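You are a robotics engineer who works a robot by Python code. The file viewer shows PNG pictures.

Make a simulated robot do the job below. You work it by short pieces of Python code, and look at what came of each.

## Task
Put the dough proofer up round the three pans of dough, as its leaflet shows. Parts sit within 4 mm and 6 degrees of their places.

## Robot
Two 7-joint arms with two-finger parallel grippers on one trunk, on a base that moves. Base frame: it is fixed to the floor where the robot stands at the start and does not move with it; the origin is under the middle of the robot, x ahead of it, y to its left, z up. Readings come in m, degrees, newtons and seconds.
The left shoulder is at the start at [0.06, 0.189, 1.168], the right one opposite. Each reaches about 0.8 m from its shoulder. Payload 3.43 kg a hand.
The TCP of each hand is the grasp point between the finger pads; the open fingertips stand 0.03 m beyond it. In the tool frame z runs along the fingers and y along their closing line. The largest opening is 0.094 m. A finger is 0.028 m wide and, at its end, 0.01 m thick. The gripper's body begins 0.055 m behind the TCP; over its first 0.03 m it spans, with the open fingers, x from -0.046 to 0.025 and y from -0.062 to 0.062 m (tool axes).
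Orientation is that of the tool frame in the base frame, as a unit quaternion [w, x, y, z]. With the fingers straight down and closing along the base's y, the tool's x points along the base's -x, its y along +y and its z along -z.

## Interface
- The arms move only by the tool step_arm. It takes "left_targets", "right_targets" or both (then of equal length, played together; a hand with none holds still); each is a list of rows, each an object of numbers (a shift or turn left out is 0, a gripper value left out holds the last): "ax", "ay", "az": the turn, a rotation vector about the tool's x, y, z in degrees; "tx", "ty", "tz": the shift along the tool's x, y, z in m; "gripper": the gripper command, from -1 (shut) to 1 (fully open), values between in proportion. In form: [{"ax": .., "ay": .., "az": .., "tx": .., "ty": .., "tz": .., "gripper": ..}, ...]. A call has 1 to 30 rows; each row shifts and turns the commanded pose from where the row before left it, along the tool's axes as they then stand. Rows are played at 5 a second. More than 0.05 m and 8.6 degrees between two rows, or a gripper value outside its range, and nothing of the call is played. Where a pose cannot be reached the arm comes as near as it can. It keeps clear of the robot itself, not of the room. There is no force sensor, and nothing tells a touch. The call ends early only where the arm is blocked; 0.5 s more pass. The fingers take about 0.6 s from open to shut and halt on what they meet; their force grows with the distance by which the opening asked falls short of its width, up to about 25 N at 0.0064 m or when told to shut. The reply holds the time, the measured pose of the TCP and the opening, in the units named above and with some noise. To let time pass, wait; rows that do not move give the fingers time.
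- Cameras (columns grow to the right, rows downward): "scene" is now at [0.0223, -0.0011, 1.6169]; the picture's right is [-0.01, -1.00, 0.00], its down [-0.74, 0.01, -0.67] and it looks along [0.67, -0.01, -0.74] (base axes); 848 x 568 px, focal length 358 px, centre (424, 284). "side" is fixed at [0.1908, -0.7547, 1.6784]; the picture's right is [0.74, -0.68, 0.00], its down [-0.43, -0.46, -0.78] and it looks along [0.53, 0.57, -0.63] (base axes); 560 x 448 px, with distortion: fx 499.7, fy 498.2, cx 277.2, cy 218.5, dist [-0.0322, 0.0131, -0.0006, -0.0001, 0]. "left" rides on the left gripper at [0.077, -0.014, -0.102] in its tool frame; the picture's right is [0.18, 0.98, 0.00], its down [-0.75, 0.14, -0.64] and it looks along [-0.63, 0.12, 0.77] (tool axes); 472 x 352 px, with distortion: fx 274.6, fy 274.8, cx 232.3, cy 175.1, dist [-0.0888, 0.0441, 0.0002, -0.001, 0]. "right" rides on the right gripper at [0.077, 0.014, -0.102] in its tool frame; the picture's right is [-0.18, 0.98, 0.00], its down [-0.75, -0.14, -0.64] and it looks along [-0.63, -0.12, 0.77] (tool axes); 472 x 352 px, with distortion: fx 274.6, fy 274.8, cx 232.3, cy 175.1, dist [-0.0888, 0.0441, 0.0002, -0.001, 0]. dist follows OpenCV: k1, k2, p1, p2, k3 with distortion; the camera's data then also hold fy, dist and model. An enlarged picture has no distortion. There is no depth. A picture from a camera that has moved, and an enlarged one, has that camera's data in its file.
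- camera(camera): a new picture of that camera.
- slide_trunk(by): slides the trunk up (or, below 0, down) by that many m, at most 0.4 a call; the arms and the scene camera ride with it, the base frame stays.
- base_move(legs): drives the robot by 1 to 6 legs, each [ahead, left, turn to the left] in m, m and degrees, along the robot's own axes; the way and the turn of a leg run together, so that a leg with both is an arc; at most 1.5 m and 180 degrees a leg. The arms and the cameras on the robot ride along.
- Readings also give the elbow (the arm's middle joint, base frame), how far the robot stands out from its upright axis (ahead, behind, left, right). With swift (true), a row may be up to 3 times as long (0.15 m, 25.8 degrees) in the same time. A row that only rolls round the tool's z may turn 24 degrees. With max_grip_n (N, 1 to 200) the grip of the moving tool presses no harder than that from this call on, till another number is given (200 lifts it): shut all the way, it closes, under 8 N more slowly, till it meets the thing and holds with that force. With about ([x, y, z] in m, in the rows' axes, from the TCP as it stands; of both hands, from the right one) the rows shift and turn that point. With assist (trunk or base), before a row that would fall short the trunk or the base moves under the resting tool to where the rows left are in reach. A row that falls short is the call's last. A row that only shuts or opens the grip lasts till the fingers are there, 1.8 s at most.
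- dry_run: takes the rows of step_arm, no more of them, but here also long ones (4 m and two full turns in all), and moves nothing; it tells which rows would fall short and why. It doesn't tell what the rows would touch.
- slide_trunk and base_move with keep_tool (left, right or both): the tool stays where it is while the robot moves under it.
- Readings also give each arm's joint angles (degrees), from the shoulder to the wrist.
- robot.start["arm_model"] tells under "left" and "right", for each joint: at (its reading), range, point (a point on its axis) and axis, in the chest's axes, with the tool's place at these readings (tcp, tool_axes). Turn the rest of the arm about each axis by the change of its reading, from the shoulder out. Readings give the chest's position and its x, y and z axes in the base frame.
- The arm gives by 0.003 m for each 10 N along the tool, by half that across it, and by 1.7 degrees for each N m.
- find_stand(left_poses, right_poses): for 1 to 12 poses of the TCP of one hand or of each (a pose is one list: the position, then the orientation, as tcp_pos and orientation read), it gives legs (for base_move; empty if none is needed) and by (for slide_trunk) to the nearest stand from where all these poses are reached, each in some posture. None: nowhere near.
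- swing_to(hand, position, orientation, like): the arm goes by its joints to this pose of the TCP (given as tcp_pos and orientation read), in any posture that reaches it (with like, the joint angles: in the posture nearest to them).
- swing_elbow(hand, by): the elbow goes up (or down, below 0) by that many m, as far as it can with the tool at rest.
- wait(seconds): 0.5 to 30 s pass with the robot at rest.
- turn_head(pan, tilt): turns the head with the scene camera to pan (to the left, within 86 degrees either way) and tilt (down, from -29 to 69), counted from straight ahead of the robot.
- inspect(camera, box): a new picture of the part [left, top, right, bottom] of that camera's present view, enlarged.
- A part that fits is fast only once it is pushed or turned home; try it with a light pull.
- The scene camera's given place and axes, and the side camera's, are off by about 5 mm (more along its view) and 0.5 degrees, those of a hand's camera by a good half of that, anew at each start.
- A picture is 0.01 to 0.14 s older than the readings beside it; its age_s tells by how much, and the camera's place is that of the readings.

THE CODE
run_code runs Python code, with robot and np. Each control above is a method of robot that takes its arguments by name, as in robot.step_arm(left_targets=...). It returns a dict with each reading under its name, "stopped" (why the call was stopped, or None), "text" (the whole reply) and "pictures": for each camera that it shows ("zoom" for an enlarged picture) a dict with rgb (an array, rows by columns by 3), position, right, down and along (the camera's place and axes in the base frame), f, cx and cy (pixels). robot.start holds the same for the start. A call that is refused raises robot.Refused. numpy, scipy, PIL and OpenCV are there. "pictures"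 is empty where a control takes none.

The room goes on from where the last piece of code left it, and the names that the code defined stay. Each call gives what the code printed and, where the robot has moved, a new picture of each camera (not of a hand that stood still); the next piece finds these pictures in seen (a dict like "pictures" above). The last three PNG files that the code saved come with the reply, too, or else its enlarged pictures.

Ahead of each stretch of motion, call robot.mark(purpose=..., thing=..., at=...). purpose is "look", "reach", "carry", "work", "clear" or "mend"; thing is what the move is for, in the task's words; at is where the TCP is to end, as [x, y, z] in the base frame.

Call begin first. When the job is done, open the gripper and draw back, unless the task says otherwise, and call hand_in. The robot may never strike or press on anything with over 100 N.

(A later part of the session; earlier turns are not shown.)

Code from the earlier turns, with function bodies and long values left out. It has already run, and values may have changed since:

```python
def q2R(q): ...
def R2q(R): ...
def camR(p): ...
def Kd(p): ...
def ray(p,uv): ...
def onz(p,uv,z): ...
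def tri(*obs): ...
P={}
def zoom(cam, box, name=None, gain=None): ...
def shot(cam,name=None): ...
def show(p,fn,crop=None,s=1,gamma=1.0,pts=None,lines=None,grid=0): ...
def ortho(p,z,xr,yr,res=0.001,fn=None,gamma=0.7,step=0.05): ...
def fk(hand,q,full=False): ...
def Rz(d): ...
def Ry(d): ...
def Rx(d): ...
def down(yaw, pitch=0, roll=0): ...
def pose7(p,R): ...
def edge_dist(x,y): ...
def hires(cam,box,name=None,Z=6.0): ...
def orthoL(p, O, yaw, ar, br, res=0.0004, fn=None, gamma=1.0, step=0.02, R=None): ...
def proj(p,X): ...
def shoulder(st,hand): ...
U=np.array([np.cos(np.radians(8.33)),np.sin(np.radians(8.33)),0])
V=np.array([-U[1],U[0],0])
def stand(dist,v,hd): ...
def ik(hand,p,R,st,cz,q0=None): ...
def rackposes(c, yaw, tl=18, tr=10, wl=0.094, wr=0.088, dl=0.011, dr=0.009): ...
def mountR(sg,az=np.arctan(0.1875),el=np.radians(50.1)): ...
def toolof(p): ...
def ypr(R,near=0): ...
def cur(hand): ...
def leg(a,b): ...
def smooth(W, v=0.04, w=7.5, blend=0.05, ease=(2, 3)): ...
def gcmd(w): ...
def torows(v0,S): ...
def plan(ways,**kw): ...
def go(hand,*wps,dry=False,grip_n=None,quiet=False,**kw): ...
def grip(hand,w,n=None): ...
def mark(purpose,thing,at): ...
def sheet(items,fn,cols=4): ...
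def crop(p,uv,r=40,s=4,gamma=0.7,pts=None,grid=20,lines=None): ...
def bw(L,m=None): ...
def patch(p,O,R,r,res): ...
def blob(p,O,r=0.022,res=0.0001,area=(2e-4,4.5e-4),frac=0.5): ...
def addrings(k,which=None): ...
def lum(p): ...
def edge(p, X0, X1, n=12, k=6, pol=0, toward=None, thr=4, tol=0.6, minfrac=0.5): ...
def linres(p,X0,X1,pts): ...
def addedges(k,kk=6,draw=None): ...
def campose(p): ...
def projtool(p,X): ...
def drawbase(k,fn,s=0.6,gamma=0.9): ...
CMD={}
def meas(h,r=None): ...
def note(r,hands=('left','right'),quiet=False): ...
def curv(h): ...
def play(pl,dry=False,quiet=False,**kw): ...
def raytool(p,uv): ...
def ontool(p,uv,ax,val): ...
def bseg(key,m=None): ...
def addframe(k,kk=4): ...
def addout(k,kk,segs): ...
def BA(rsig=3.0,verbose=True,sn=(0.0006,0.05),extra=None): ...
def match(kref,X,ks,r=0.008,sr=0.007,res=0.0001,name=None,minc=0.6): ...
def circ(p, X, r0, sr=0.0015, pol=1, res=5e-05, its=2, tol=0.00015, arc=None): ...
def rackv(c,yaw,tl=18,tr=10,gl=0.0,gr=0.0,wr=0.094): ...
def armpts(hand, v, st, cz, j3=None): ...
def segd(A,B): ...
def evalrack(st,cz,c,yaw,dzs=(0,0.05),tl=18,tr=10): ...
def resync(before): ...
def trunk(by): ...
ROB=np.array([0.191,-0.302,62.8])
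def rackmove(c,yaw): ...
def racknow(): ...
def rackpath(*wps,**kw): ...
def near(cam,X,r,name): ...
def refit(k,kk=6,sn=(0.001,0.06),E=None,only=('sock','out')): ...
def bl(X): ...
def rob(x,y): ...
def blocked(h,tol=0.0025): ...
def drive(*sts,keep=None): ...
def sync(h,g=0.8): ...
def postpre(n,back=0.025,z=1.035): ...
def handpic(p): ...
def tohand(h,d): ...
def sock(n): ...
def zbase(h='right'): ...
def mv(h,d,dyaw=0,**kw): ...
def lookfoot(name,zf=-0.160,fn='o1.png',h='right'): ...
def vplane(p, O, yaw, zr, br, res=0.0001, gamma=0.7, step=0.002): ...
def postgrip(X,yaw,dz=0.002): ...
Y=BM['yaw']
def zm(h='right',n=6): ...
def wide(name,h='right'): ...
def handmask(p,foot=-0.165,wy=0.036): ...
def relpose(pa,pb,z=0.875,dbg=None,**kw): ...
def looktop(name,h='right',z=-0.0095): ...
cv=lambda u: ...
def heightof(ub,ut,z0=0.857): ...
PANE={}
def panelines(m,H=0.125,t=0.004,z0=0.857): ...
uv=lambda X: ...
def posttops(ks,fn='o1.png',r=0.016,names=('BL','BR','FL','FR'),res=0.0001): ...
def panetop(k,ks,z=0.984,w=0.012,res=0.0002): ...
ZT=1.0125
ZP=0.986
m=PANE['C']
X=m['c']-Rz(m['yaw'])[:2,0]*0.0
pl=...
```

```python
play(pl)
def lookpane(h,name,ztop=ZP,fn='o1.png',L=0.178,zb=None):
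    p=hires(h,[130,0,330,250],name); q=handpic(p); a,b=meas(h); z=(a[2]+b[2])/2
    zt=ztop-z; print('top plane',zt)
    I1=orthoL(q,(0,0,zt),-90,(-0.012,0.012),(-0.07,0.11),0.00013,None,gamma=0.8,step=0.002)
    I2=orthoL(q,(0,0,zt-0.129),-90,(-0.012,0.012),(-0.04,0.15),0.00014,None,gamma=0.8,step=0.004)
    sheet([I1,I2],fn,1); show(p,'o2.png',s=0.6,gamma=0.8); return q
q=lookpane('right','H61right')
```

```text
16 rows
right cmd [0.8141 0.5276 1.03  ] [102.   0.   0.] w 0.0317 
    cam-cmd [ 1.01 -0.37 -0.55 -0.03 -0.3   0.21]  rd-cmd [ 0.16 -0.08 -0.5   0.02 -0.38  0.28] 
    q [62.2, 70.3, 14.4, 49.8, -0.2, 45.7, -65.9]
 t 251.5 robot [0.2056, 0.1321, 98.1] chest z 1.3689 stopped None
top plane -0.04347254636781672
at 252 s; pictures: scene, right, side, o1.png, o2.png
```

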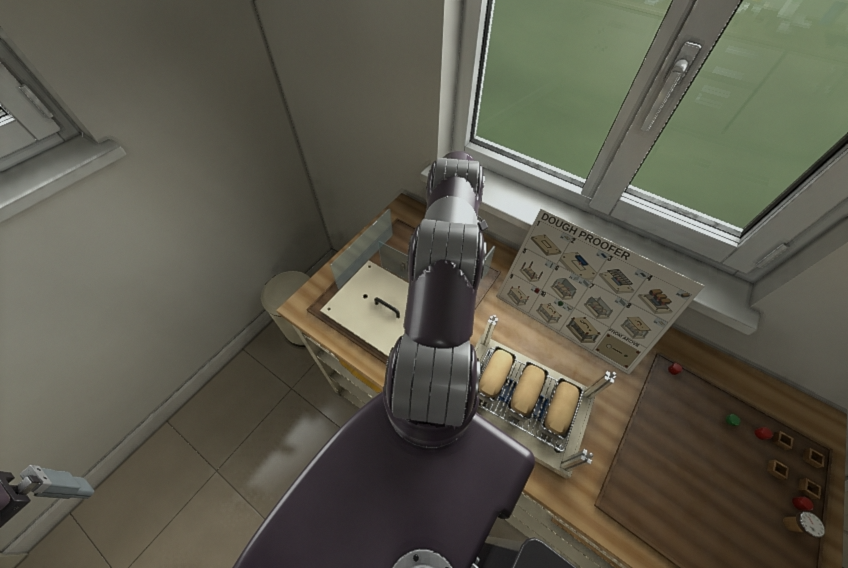

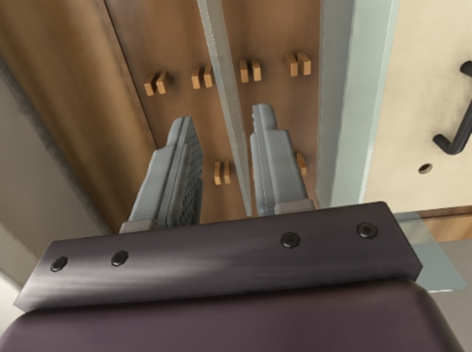

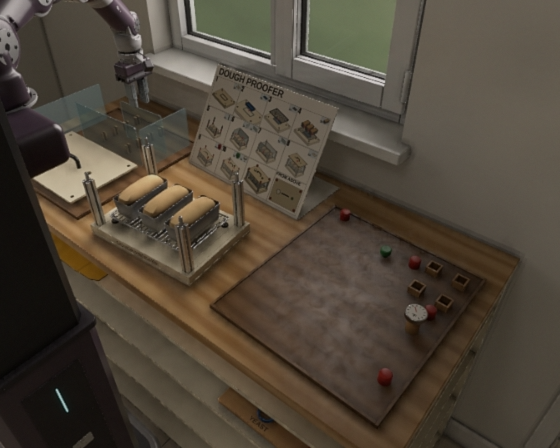

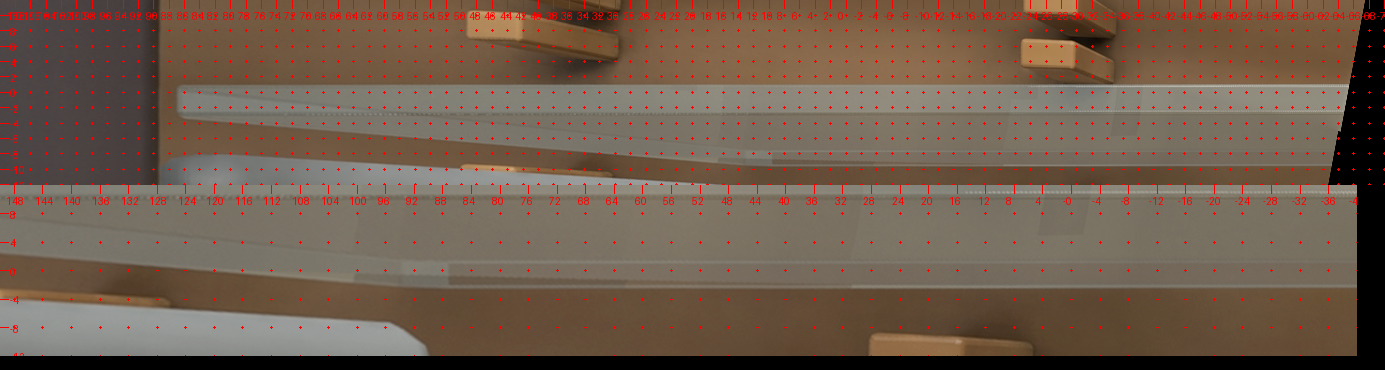

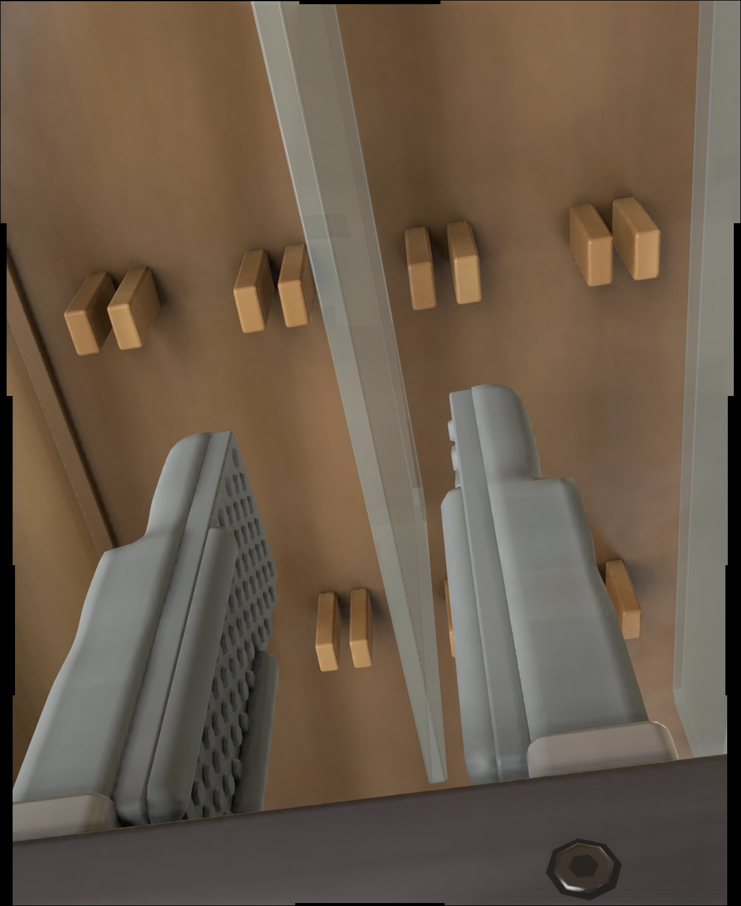

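```python
go('right',mv('right',(1.8,0.8,-15)),mv('right',(1.8,0.8,-33.5)),v=0.012,blend=0.004)
q=lookpane('right','H62right')
```

```text
6 rows
right cmd [0.813  0.5292 0.9965] [102.   0.   0.] w 0.0317 
    cam-cmd [ 0.61 -0.48 -0.34 -0.03 -0.17  0.05]  rd-cmd [ 0.41  0.43 -0.4   0.02 -0.14  0.18] 
    q [61.9, 76.0, 13.6, 46.0, -0.2, 44.4, -65.7]
 t 253.0 robot [0.2056, 0.1322, 98.1] chest z 1.3689 stopped None
top plane -0.010128181998528607
at 253 s; pictures: scene, right, side, o1.png, o2.png
```

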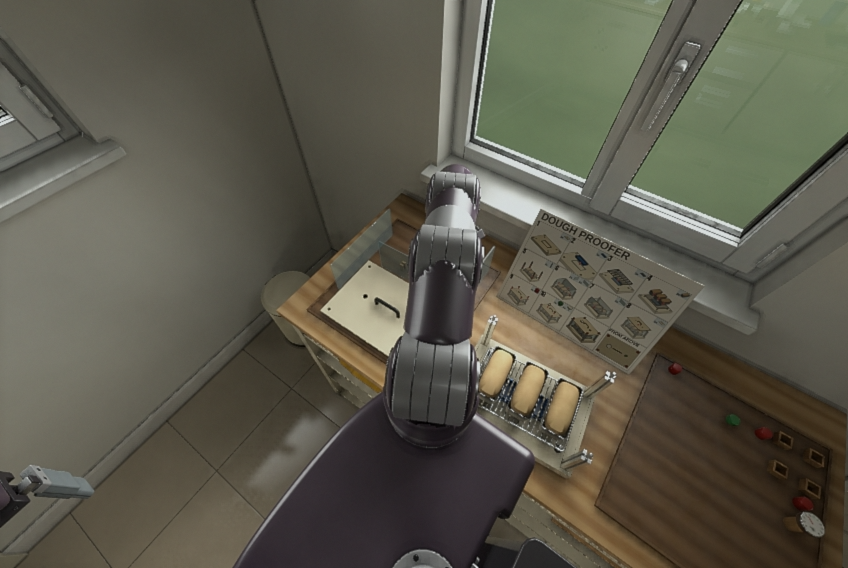

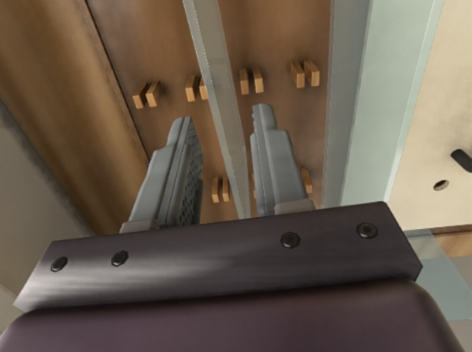

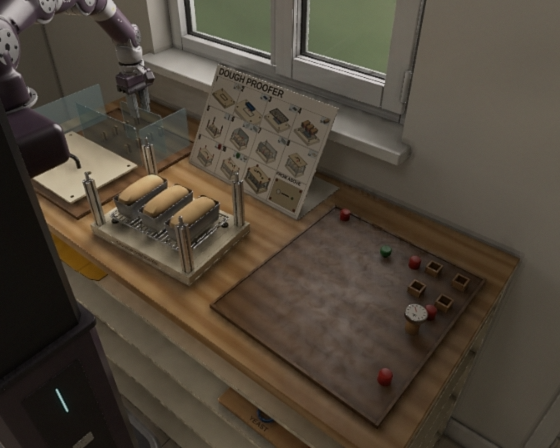

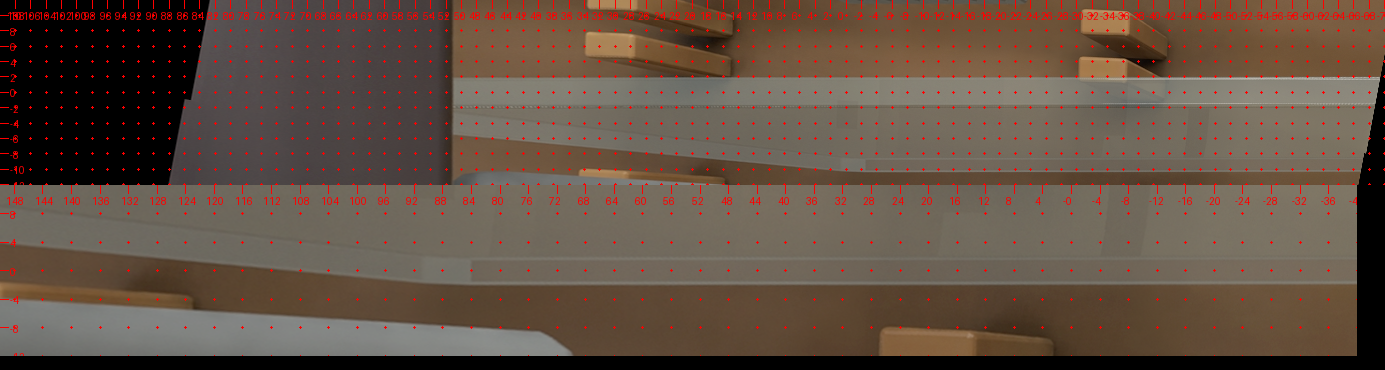

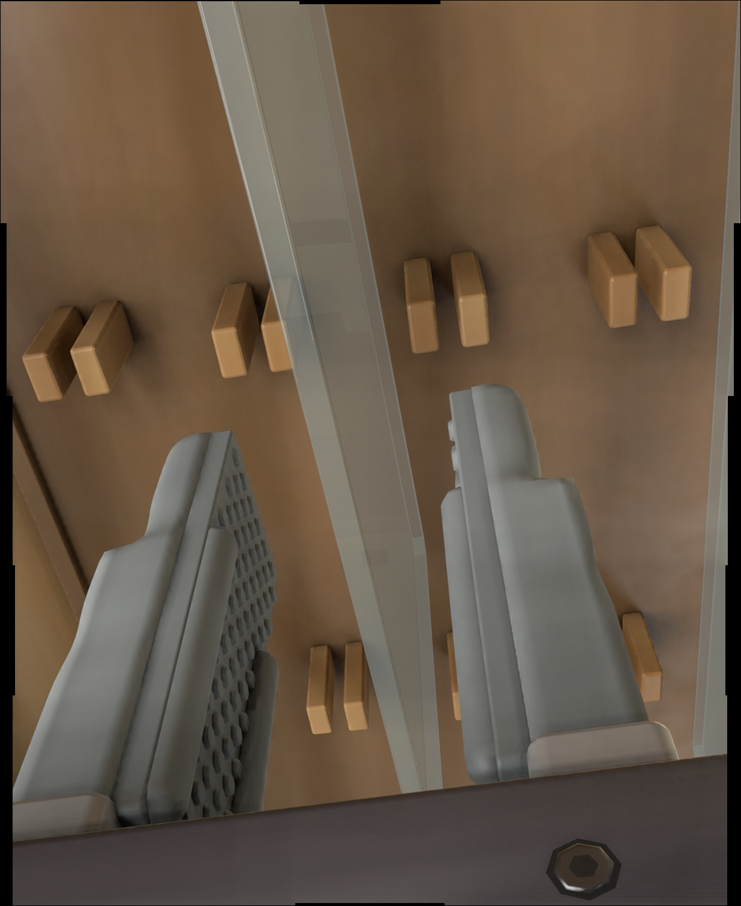

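```python
grip('right',0,n=25)
q=lookpane('right','H63right')
```

```text
right cmd [0.813  0.5292 0.9965] [102.   0.   0.] w 0.0034 
    cam-cmd [ 0.26 -0.76 -0.6  -0.01 -0.21  0.07]  rd-cmd [ 0.01  0.23 -0.7   0.02 -0.14  0.18] 
    q [61.9, 76.0, 13.7, 46.0, -0.2, 44.3, -65.7]
 t 253.6 robot [0.2056, 0.1321, 98.1] chest z 1.369 stopped None
top plane -0.009847832134700751
at 254 s; pictures: scene, right, side, o1.png, o2.png
```

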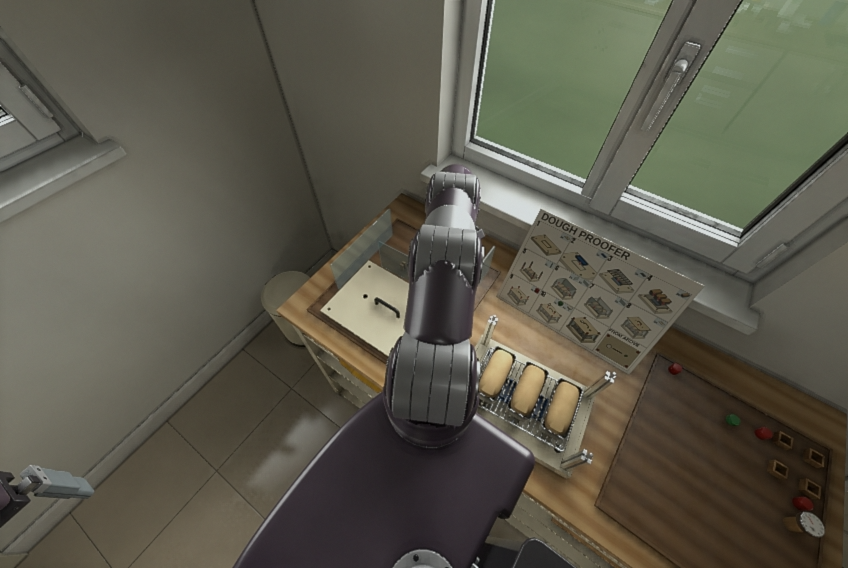

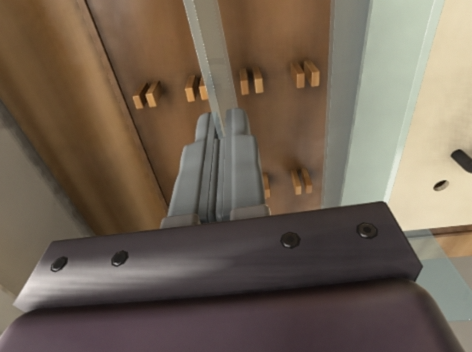

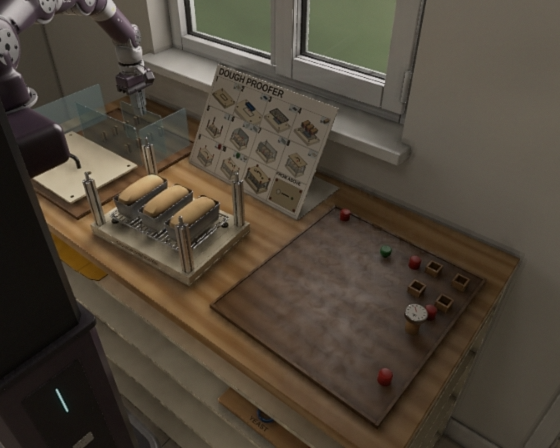

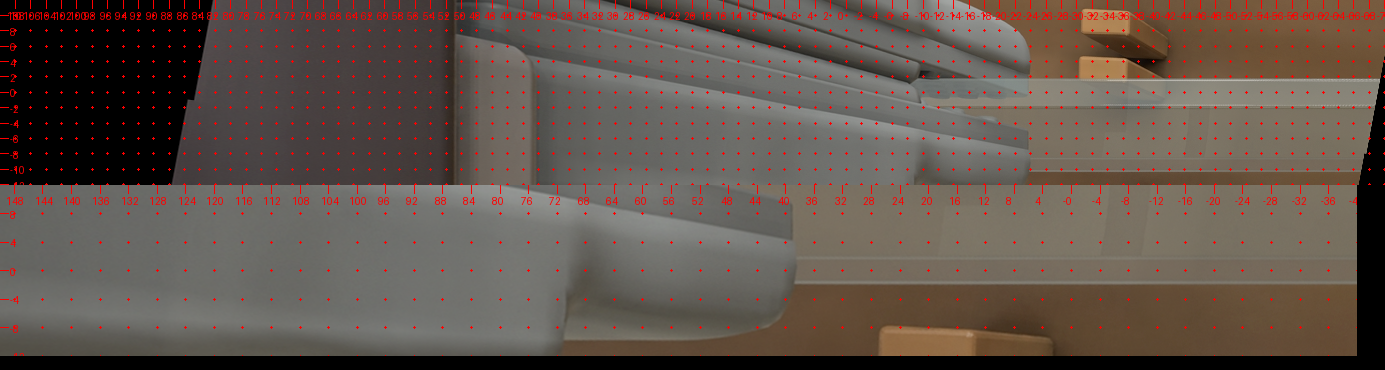

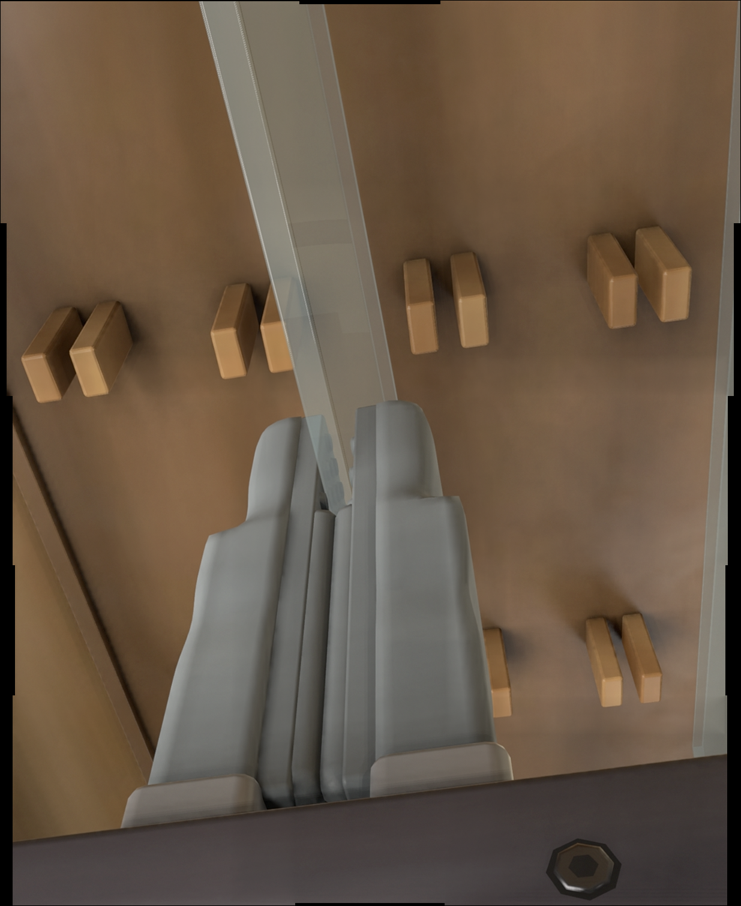

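```python
def pc(n): 
    return {'R':bw([0,-0.145,0]),'L':bw([0,0.145,0]),'B':bw([0.095,0,0]),'F':bw([-0.095,0,0])}[n][:2]
def chk(h,X,ypr_,st,cz):
    e,q=ik(h,X,down(*ypr_),st,cz); return '%4.1f'%e+' '+str(q.round(0).astype(int).tolist())
for v0 in(0.14,):
  st=stand(0.256,v0,8.33)
  for cz in(1.369,1.415):
    print('v0',v0,'cz',cz)
    for nm,h,X,o in[('R hov','right',np.r_[pc('R'),1.19],(13.4,)),('R seat','right',np.r_[pc('R'),1.022],(13.4,)),
      ('D pick','left',np.r_[PANE['D']['c'],0.996],(8.8,18)),('D lift','left',np.r_[PANE['D']['c'],1.17],(8.8,18)),
      ('L hov','left',np.r_[pc('L'),1.19],(13.4,18)),('L seat','left',np.r_[pc('L'),1.022],(13.4,18)),
      ('B pick','left',np.r_[PANE['B']['c'],0.996],(-79,)),('B lift','left',np.r_[PANE['B']['c'],1.17],(-79,)),
      ('B hov','left',np.r_[pc('B'),1.19],(-76.6,)),('B seat','left',np.r_[pc('B'),1.022],(-76.6,)),
      ('A pick','left',np.r_[PANE['A']['c'],0.996],(8,18)),('A lift','left',np.r_[PANE['A']['c'],1.06],(8,18)),
      ('F hov','left',np.r_[pc('F'),1.19],(-76.6,18)),('F seat','left',np.r_[pc('F'),1.022],(-76.6,18)),
      ('lid pick','left',np.r_[0.582,0.56,0.92],(-80.9,)),('lid hov','left',np.r_[0.6378,0.1213,1.11],(-76.6,))]:
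        print(nm.ljust(9),chk(h,X,o,st,cz))
print(chk('right',np.r_[PANE['C']['c'],1.19],(102,),ROB,1.369),chk('right',np.r_[PANE['C']['c'],1.19],(102,),ROB,1.415))
```

```text
v0 0.14 cz 1.369
R hov      0.0 [10, 24, 23, 99, 0, 34, -15]
R seat     0.0 [10, 47, 31, 87, 0, 16, -15]
D pick     0.0 [-3, 83, 8, 43, -2, 28, 6]
D lift     0.0 [-3, 57, 9, 58, -2, 38, 5]
L hov      0.0 [-29, 7, 43, 99, -34, 18, 65]
L seat     0.0 [-29, 46, 31, 99, 44, -14, -10]
B pick     0.0 [14, 78, 10, 50, 0, 43, -102]
B lift     0.0 [14, 53, 10, 63, 0, 54, -102]
B hov      8.3 [-32, 64, -12, 71, 0, 55, -52]
B seat     0.0 [-32, 80, 6, 45, 0, 49, -52]
A pick     0.0 [37, 84, 8, 42, 19, 34, -52]
A lift     0.0 [37, 71, 11, 50, 19, 35, -52]
F hov      0.0 [-43, 10, 46, 89, 30, 24, -68]
F seat     0.0 [-43, 55, 16, 101, -65, -13, 23]
lid pick   0.0 [21, 67, 29, 70, 0, 14, -110]
lid hov    0.0 [-40, 48, 18, 75, 0, 38, -45]
v0 0.14 cz 1.415
R hov      0.0 [10, 29, 26, 97, 0, 28, -15]
R seat     0.0 [10, 55, 32, 81, 0, 13, -15]
D pick     0.0 [-3, 95, 2, 35, -2, 30, 6]
D lift     0.0 [-3, 62, 11, 56, -2, 34, 5]
L hov      0.0 [-29, 10, 52, 92, -44, 14, 77]
L seat     0.0 [-29, 52, 36, 90, 40, -16, -6]
B pick     0.0 [14, 88, 6, 43, 0, 43, -102]
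B lift     0.0 [14, 58, 11, 61, 0, 50, -102]
B hov      0.3 [-32, 71, -12, 66, 0, 55, -52]
B seat     0.0 [-32, 90, 2, 38, 0, 50, -52]
A pick     0.0 [37, 96, 2, 33, 18, 36, -51]
A lift     0.0 [37, 80, 9, 44, 19, 34, -52]
F hov      0.0 [-43, 18, 45, 89, 41, 19, -80]
F seat     0.0 [-43, 60, 22, 92, -58, -14, 17]
lid pick   0.0 [21, 77, 26, 63, 0, 14, -110]
lid hov    0.0 [-40, 55, 19, 71, 0, 35, -45]
 1.2 [62, 62, -12, 75, 0, 55, -66]  0.0 [62, 57, 10, 61, 0, 52, -66]
at 254 s; pictures: none, as the robot has not moved
```

```python
p=hires('left',[0,0,200,200],'H63left')
def uvz(u,v,z): return U*u+V*v+np.array([0,0,z])
Ls=[proj(p,[uvz(u,0.3,0),uvz(u,0.9,0)]) for u in(0.48,0.52,0.56)]
show(p,'o1.png',s=0.8,gamma=0.6,lines=Ls,grid=100)
p=hires('side',[0,240,330,448],'H63side')
Ls=[proj(p,[uvz(u,-0.7,0),uvz(u,0.9,0)]) for u in(0.48,0.52,0.56)]
show(p,'o2.png',s=0.6,gamma=0.55,lines=Ls,grid=100)
```

```text
at 254 s; pictures: o1.png, o2.png
```

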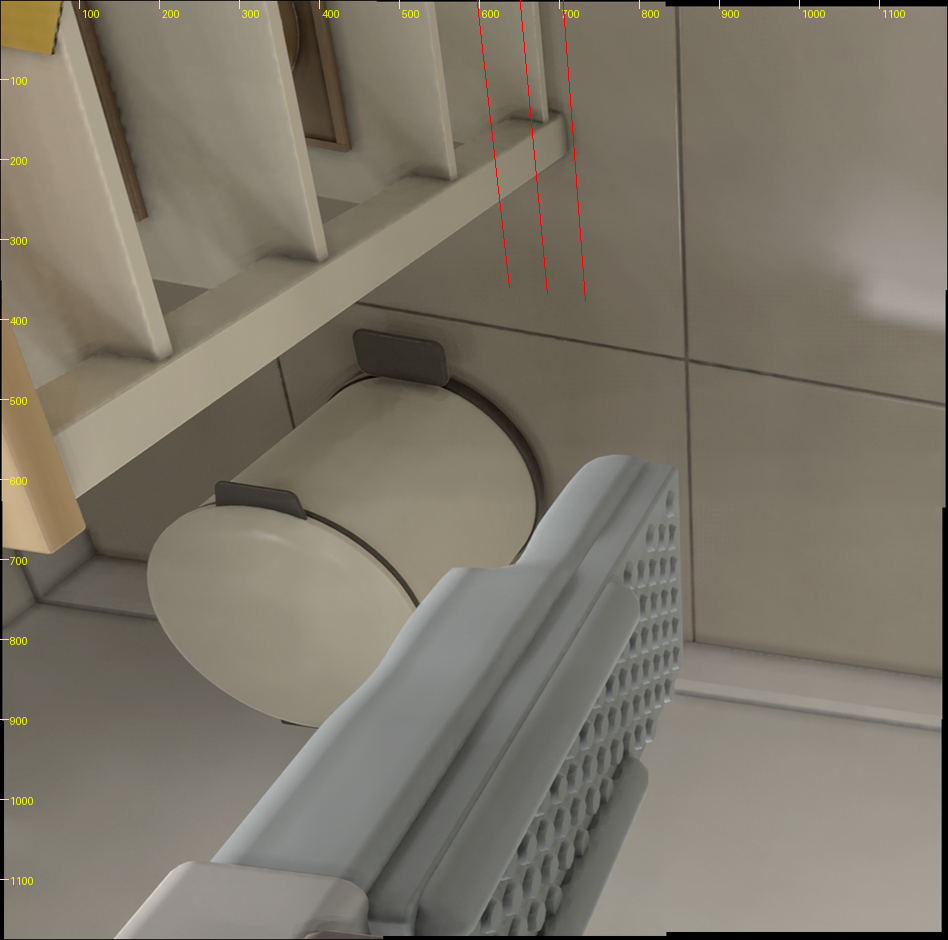

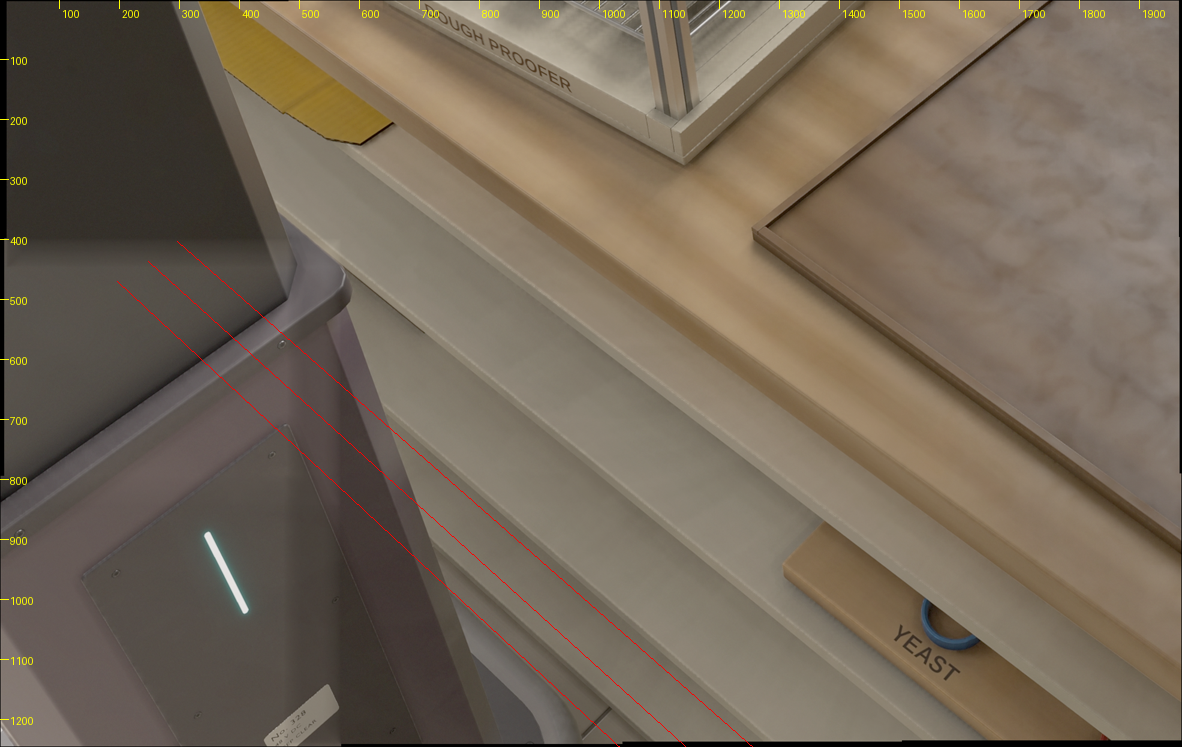

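```python
st=stand(0.253,0.15,8.33); cz=1.369
for nm,h,X,o in[('R hov','right',np.r_[pc('R'),1.185],(13.4,)),('R seat','right',np.r_[pc('R'),1.022],(13.4,)),
      ('D pick','left',np.r_[PANE['D']['c'],0.996],(8.8,14)),('D lift','left',np.r_[PANE['D']['c'],1.14],(8.8,14))]+\
      [('L %.3f'%z,'left',np.r_[pc('L'),z],(13.4,14)) for z in(1.185,1.155,1.12,1.09,1.06,1.022)]+[
      ('A pick','left',np.r_[PANE['A']['c'],0.996],(8,14)),('A lift','left',np.r_[PANE['A']['c'],1.14],(8,14)),
      ('B hov','left',np.r_[pc('B'),1.185],(-76.6,14)),('B seat','left',np.r_[pc('B'),1.022],(-76.6,14)),
      ('B pick','left',np.r_[PANE['B']['c'],0.996],(-79,)),('B lift','left',np.r_[PANE['B']['c'],1.1],(-79,)),
      ('F hov','left',np.r_[pc('F'),1.185],(-76.6,)),('F seat','left',np.r_[pc('F'),1.022],(-76.6,)),
      ('lid pick','left',np.r_[0.582,0.56,0.92],(-80.9,)),('lid hov','left',np.r_[0.6378,0.1213,1.11],(-76.6,))]:
        print(nm.ljust(9),chk(h,X,o,st,cz))
# where the right hand has to be in the robot frame to arrive beside the right pane's place
def torob(X,st): return Rz(-st[2])[:2,:2]@(np.array(X[:2])-np.array(st[:2]))
def fromrob(x,st): return np.array(st[:2])+Rz(st[2])[:2,:2]@np.array(x[:2])
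print(torob(pc('R'),st),torob(CMD['right'],ROB),torob(CMD['left'],ROB), torob(PANE['D']['c'],st))
```

```text
R hov      0.0 [12, 24, 23, 99, 0, 33, -17]
R seat     0.0 [12, 47, 31, 87, 0, 15, -17]
D pick     0.0 [-4, 87, 4, 39, -2, 36, 6]
D lift     0.0 [-4, 63, 8, 53, -2, 42, 6]
L 1.185    0.0 [-30, 14, 35, 101, -24, 20, 57]
L 1.155    0.0 [-30, 15, 42, 96, -28, 17, 61]
L 1.120    0.0 [-30, 19, 46, 93, -36, 13, 70]
L 1.090    0.0 [-30, 24, 47, 90, -48, 11, 81]
L 1.060    0.0 [-30, 15, 74, 66, -32, 15, 65]
L 1.022    0.0 [-30, 52, 19, 104, 52, -10, -18]
A pick     0.0 [36, 84, 6, 42, 13, 37, -46]
A lift     0.0 [35, 61, 9, 55, 12, 44, -44]
B hov      0.0 [-29, 51, 11, 64, 16, 47, -66]
B seat     0.0 [-29, 72, 14, 53, 20, 36, -71]
B pick     0.0 [13, 76, 11, 52, 0, 41, -101]
B lift     0.0 [13, 60, 12, 62, 0, 47, -101]
F hov      0.0 [-50, 30, 20, 92, 0, 38, -35]
F seat     0.0 [-50, 51, 27, 80, 0, 21, -35]
lid pick   0.0 [19, 67, 30, 71, 0, 13, -109]
lid hov    0.0 [-41, 49, 18, 74, 0, 39, -44]
[ 0.4346 -0.2668] [ 0.3058 -0.6553] [0.3585 0.2153] [0.654  0.1493]
at 254 s; pictures: none, as the robot has not moved
```

```python
c=CMD['right'].copy(); T=fromrob(torob(pc('R'),st),ROB); yT=ROB[2]+Y-8.33
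pl=plan({'right':[(c[0],c[1],1.15),(c[0]-0.06,c[1]+0.005,1.185),(T[0],T[1],1.20,yT)]},v=0.03,blend=0.02)
print(pl['right'][1].round(3)); r=play(pl,dry=True); assert 'every row' in r['text']
mark('carry','short pane',np.r_[pc('R'),1.022])
play(pl)
def inhand(h,name,fn='o1.png',zt=-0.0098,H=0.129):
    p=hires(h,[160,0,300,130],name); q=handpic(p)
    I1=orthoL(q,(0,0,zt),-90,(-0.006,0.006),(-0.07,-0.02),0.00005,None,gamma=0.8,step=0.002)
    I2=orthoL(q,(0,0,zt-H),-90,(-0.008,0.008),(-0.05,0.045),0.00009,None,gamma=0.8,step=0.002)
    sheet([I1,I2],fn,1); return q
inhand('right','H64right');
```

```text
[[  0.813   0.529   1.006 102.      0.      0.      0.   ]
 [  0.813   0.529   1.026 102.      0.      0.      0.   ]
 [  0.813   0.529   1.055 102.      0.      0.      0.   ]
 [  0.813   0.529   1.084 102.      0.      0.      0.   ]
 [  0.813   0.529   1.113 102.      0.      0.      0.   ]
 [  0.811   0.529   1.142 102.      0.      0.      0.   ]
 [  0.791   0.531   1.163 102.      0.      0.      0.   ]
 [  0.766   0.533   1.177 102.001   0.      0.      0.   ]
 [  0.739   0.537   1.185 102.047   0.      0.      0.   ]
 [  0.71    0.543   1.187 102.139   0.      0.      0.   ]
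 [  0.682   0.548   1.188 102.232   0.      0.      0.   ]
 [  0.653   0.554   1.189 102.325   0.      0.      0.   ]
 [  0.625   0.56    1.191 102.418   0.      0.      0.   ]
 [  0.596   0.565   1.192 102.511   0.      0.      0.   ]
 [  0.567   0.571   1.193 102.604   0.      0.      0.   ]
 [  0.539   0.577   1.194 102.698   0.      0.      0.   ]
 [  0.51    0.582   1.196 102.791   0.      0.      0.   ]
 [  0.482   0.588   1.197 102.884   0.      0.      0.   ]
 [  0.453   0.594   1.198 102.977   0.      0.      0.   ]
 [  0.432   0.598   1.199 103.047   0.      0.      0.   ]
 [  0.417   0.601   1.2   103.093   0.      0.      0.   ]
 [  0.41    0.602   1.2   103.116   0.      0.      0.   ]]
22 rows; dry: every row is in reach
22 rows
right cmd [0.4103 0.6024 1.2   ] [103.12   0.     0.  ] w 0.0033 
    cam-cmd [-1.77 -0.96  1.81 -0.21 -0.24  0.27]  rd-cmd [-2.32 -0.3   1.7  -0.2  -0.23  0.11] 
    q [11.5, 19.4, 27.6, 95.4, 0.2, 37.9, -16.5]
 t 258.9 robot [0.2056, 0.1322, 98.1] chest z 1.3682 stopped None
at 259 s; pictures: scene, right, side, o1.png
```

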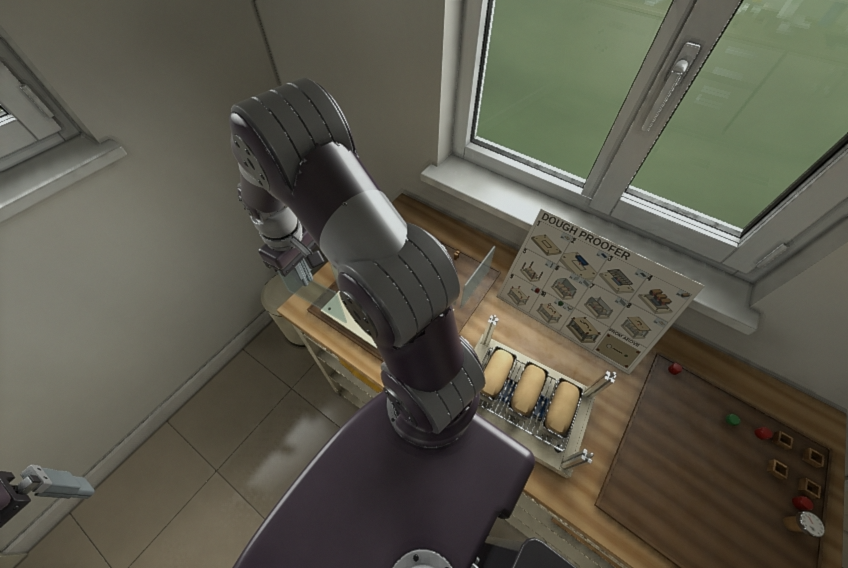

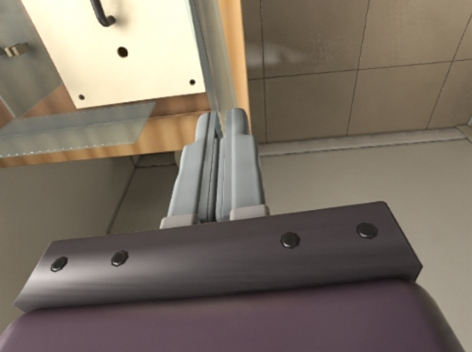

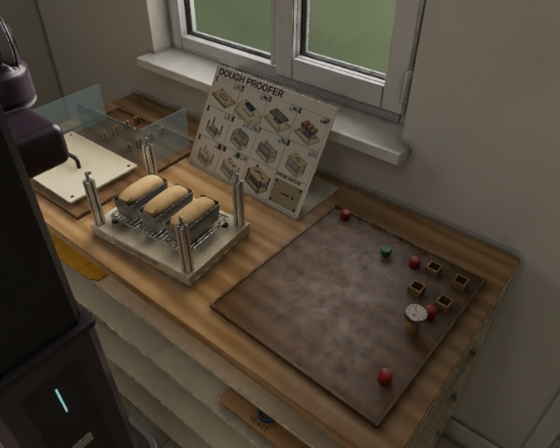

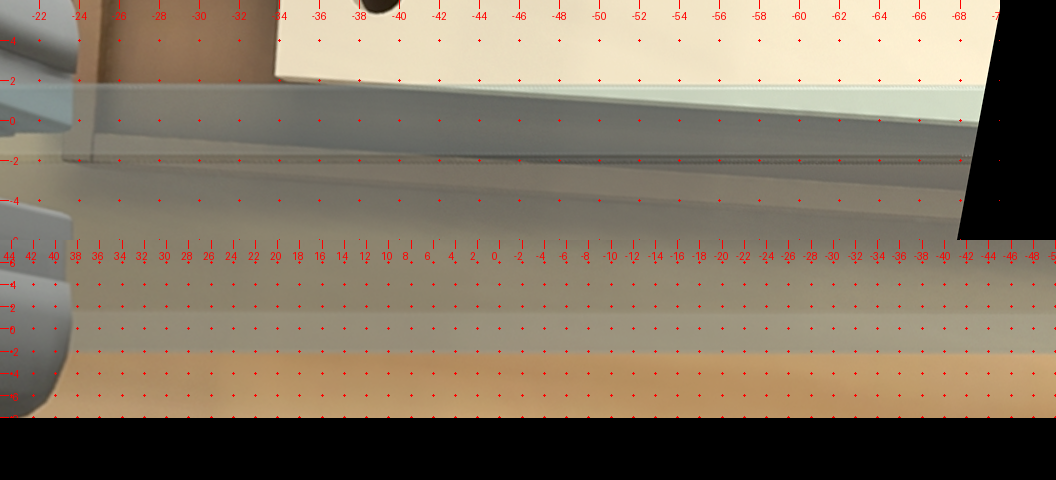

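```python
drive(stand(0.335,0.11,82),stand(0.345,0.135,35),st)
r=robot.turn_head(pan=0,tilt=56)
print(bl(CMD['right'][:3]))
```

```text
left cmd [0.5281 0.4489 1.2947] [9.12 0.   0.  ] w 0.0942 
    cam-cmd [ 0.47  0.36 -0.13 -0.03  0.16  0.05]  rd-cmd [-0.47 -0.36  0.13  0.06 -0.11  0.01] 
    q [5.3, -13.1, 41.4, 101.2, 0.0, 50.3, -5.1]
right cmd [ 0.677  -0.015   1.2009] [13.66  0.    0.  ] w 0.0033 
    cam-cmd [ 0.72  0.29 -0.52 -0.   -0.22  0.22]  rd-cmd [-0.72 -0.29  0.52  0.01 -0.33  0.15] 
    q [11.4, 19.3, 27.7, 95.5, 0.0, 37.7, -16.3]
 t 264.3 robot [0.203, 0.1786, 9.1] chest z 1.3693 stopped None
 ROB [0.2068 0.1788 8.8651] edge dist 0.2494 stands out [0.488, 0.248, 0.278, 0.315]
[ 0.0065 -0.1417  0.3181]
at 266 s; pictures: scene, right, left, side
```

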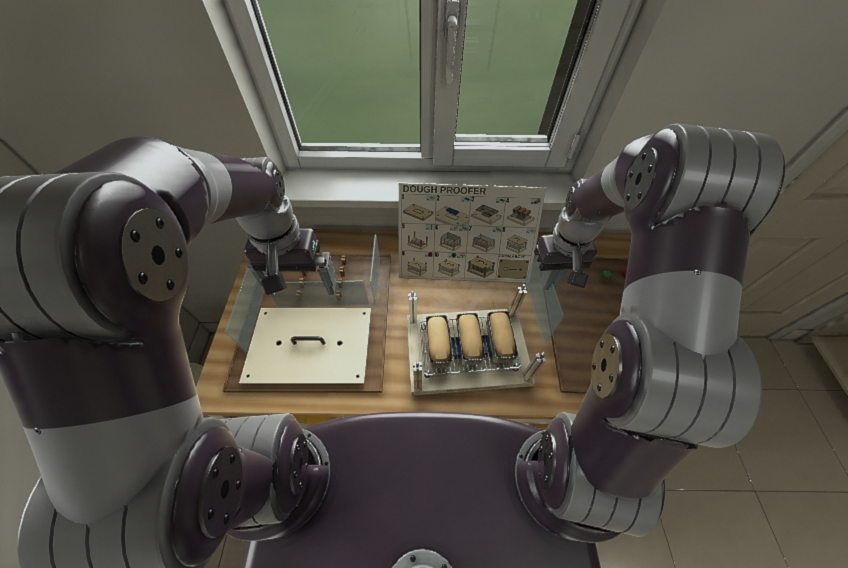

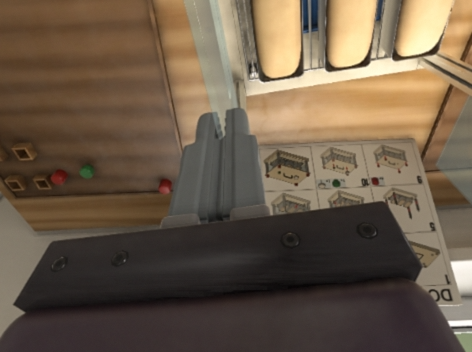

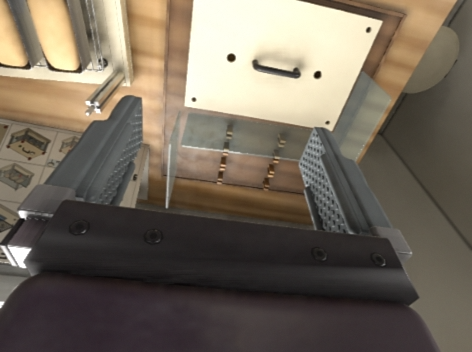

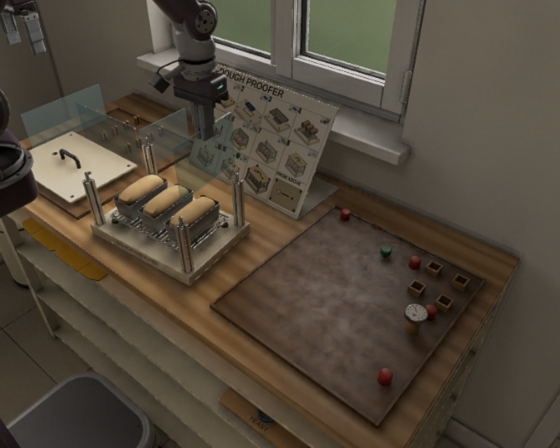

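```python
hires('scene',[390,250,580,405],'H65scene'); hires('side',[70,100,270,290],'H65side'); hires('right',[170,0,472,140],'H65right')
hires('scene',[215,225,400,400],'H65sceneL'); hires('left',[130,0,400,215],'H65left')
for k in('H65scene','H65side','H65right'): refit(k)
posttops(['H65scene','H65side'],'o1.png')
def pane_corners(X,yaw,L,H=0.129,t=0.004,pitch=0,roll=0,ch=0.004):
    # X: middle of the bottom edge
    R=Rz(yaw)@Ry(-pitch)@Rx(roll); o=[]
    for s in(-1,1):
        pts=[(-L/2+ch,0),(L/2-ch,0),(L/2,ch),(L/2,H-ch),(L/2-ch,H),(-L/2+ch,H),(-L/2,H-ch),(-L/2,ch),(-L/2+ch,0)]
        o.append(np.array(X)+np.array([[a,s*t/2,z] for a,z in pts])@R.T)
    return np.array(o)
a,b=meas('right'); T=(a+b)/2; Xb=T[:3]+Rz(T[3])@np.array([-0.0012,0.0003,-0.139])
C=pane_corners(Xb,T[3],0.178); ims=[]
for k in('H65scene','H65side'):
    for i in(0,1):
        ims.append(crop(P[k],proj(P[k],C[0,i])[0],r=50,s=5,gamma=0.8,pts=np.vstack([proj(P[k],c) for c in C]),grid=0))
sheet(ims,'o2.png',2); show(P['H65scene'],'o3.png',s=1.1,gamma=0.8)
```

```text
H65scene 11 edges; dn [-0.05 -0.    0.24] [-0.019  0.017 -0.036] med px 0.12
H65side 6 edges; dn [-0.4   0.03 -0.16] [ 0.034  0.036 -0.048] med px 0.15
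H65right 3 edges; dn [-0.52 -0.11 -0.21] [-0.03   0.009  0.135] med px 0.09
at 266 s; pictures: o1.png, o2.png, o3.png
```

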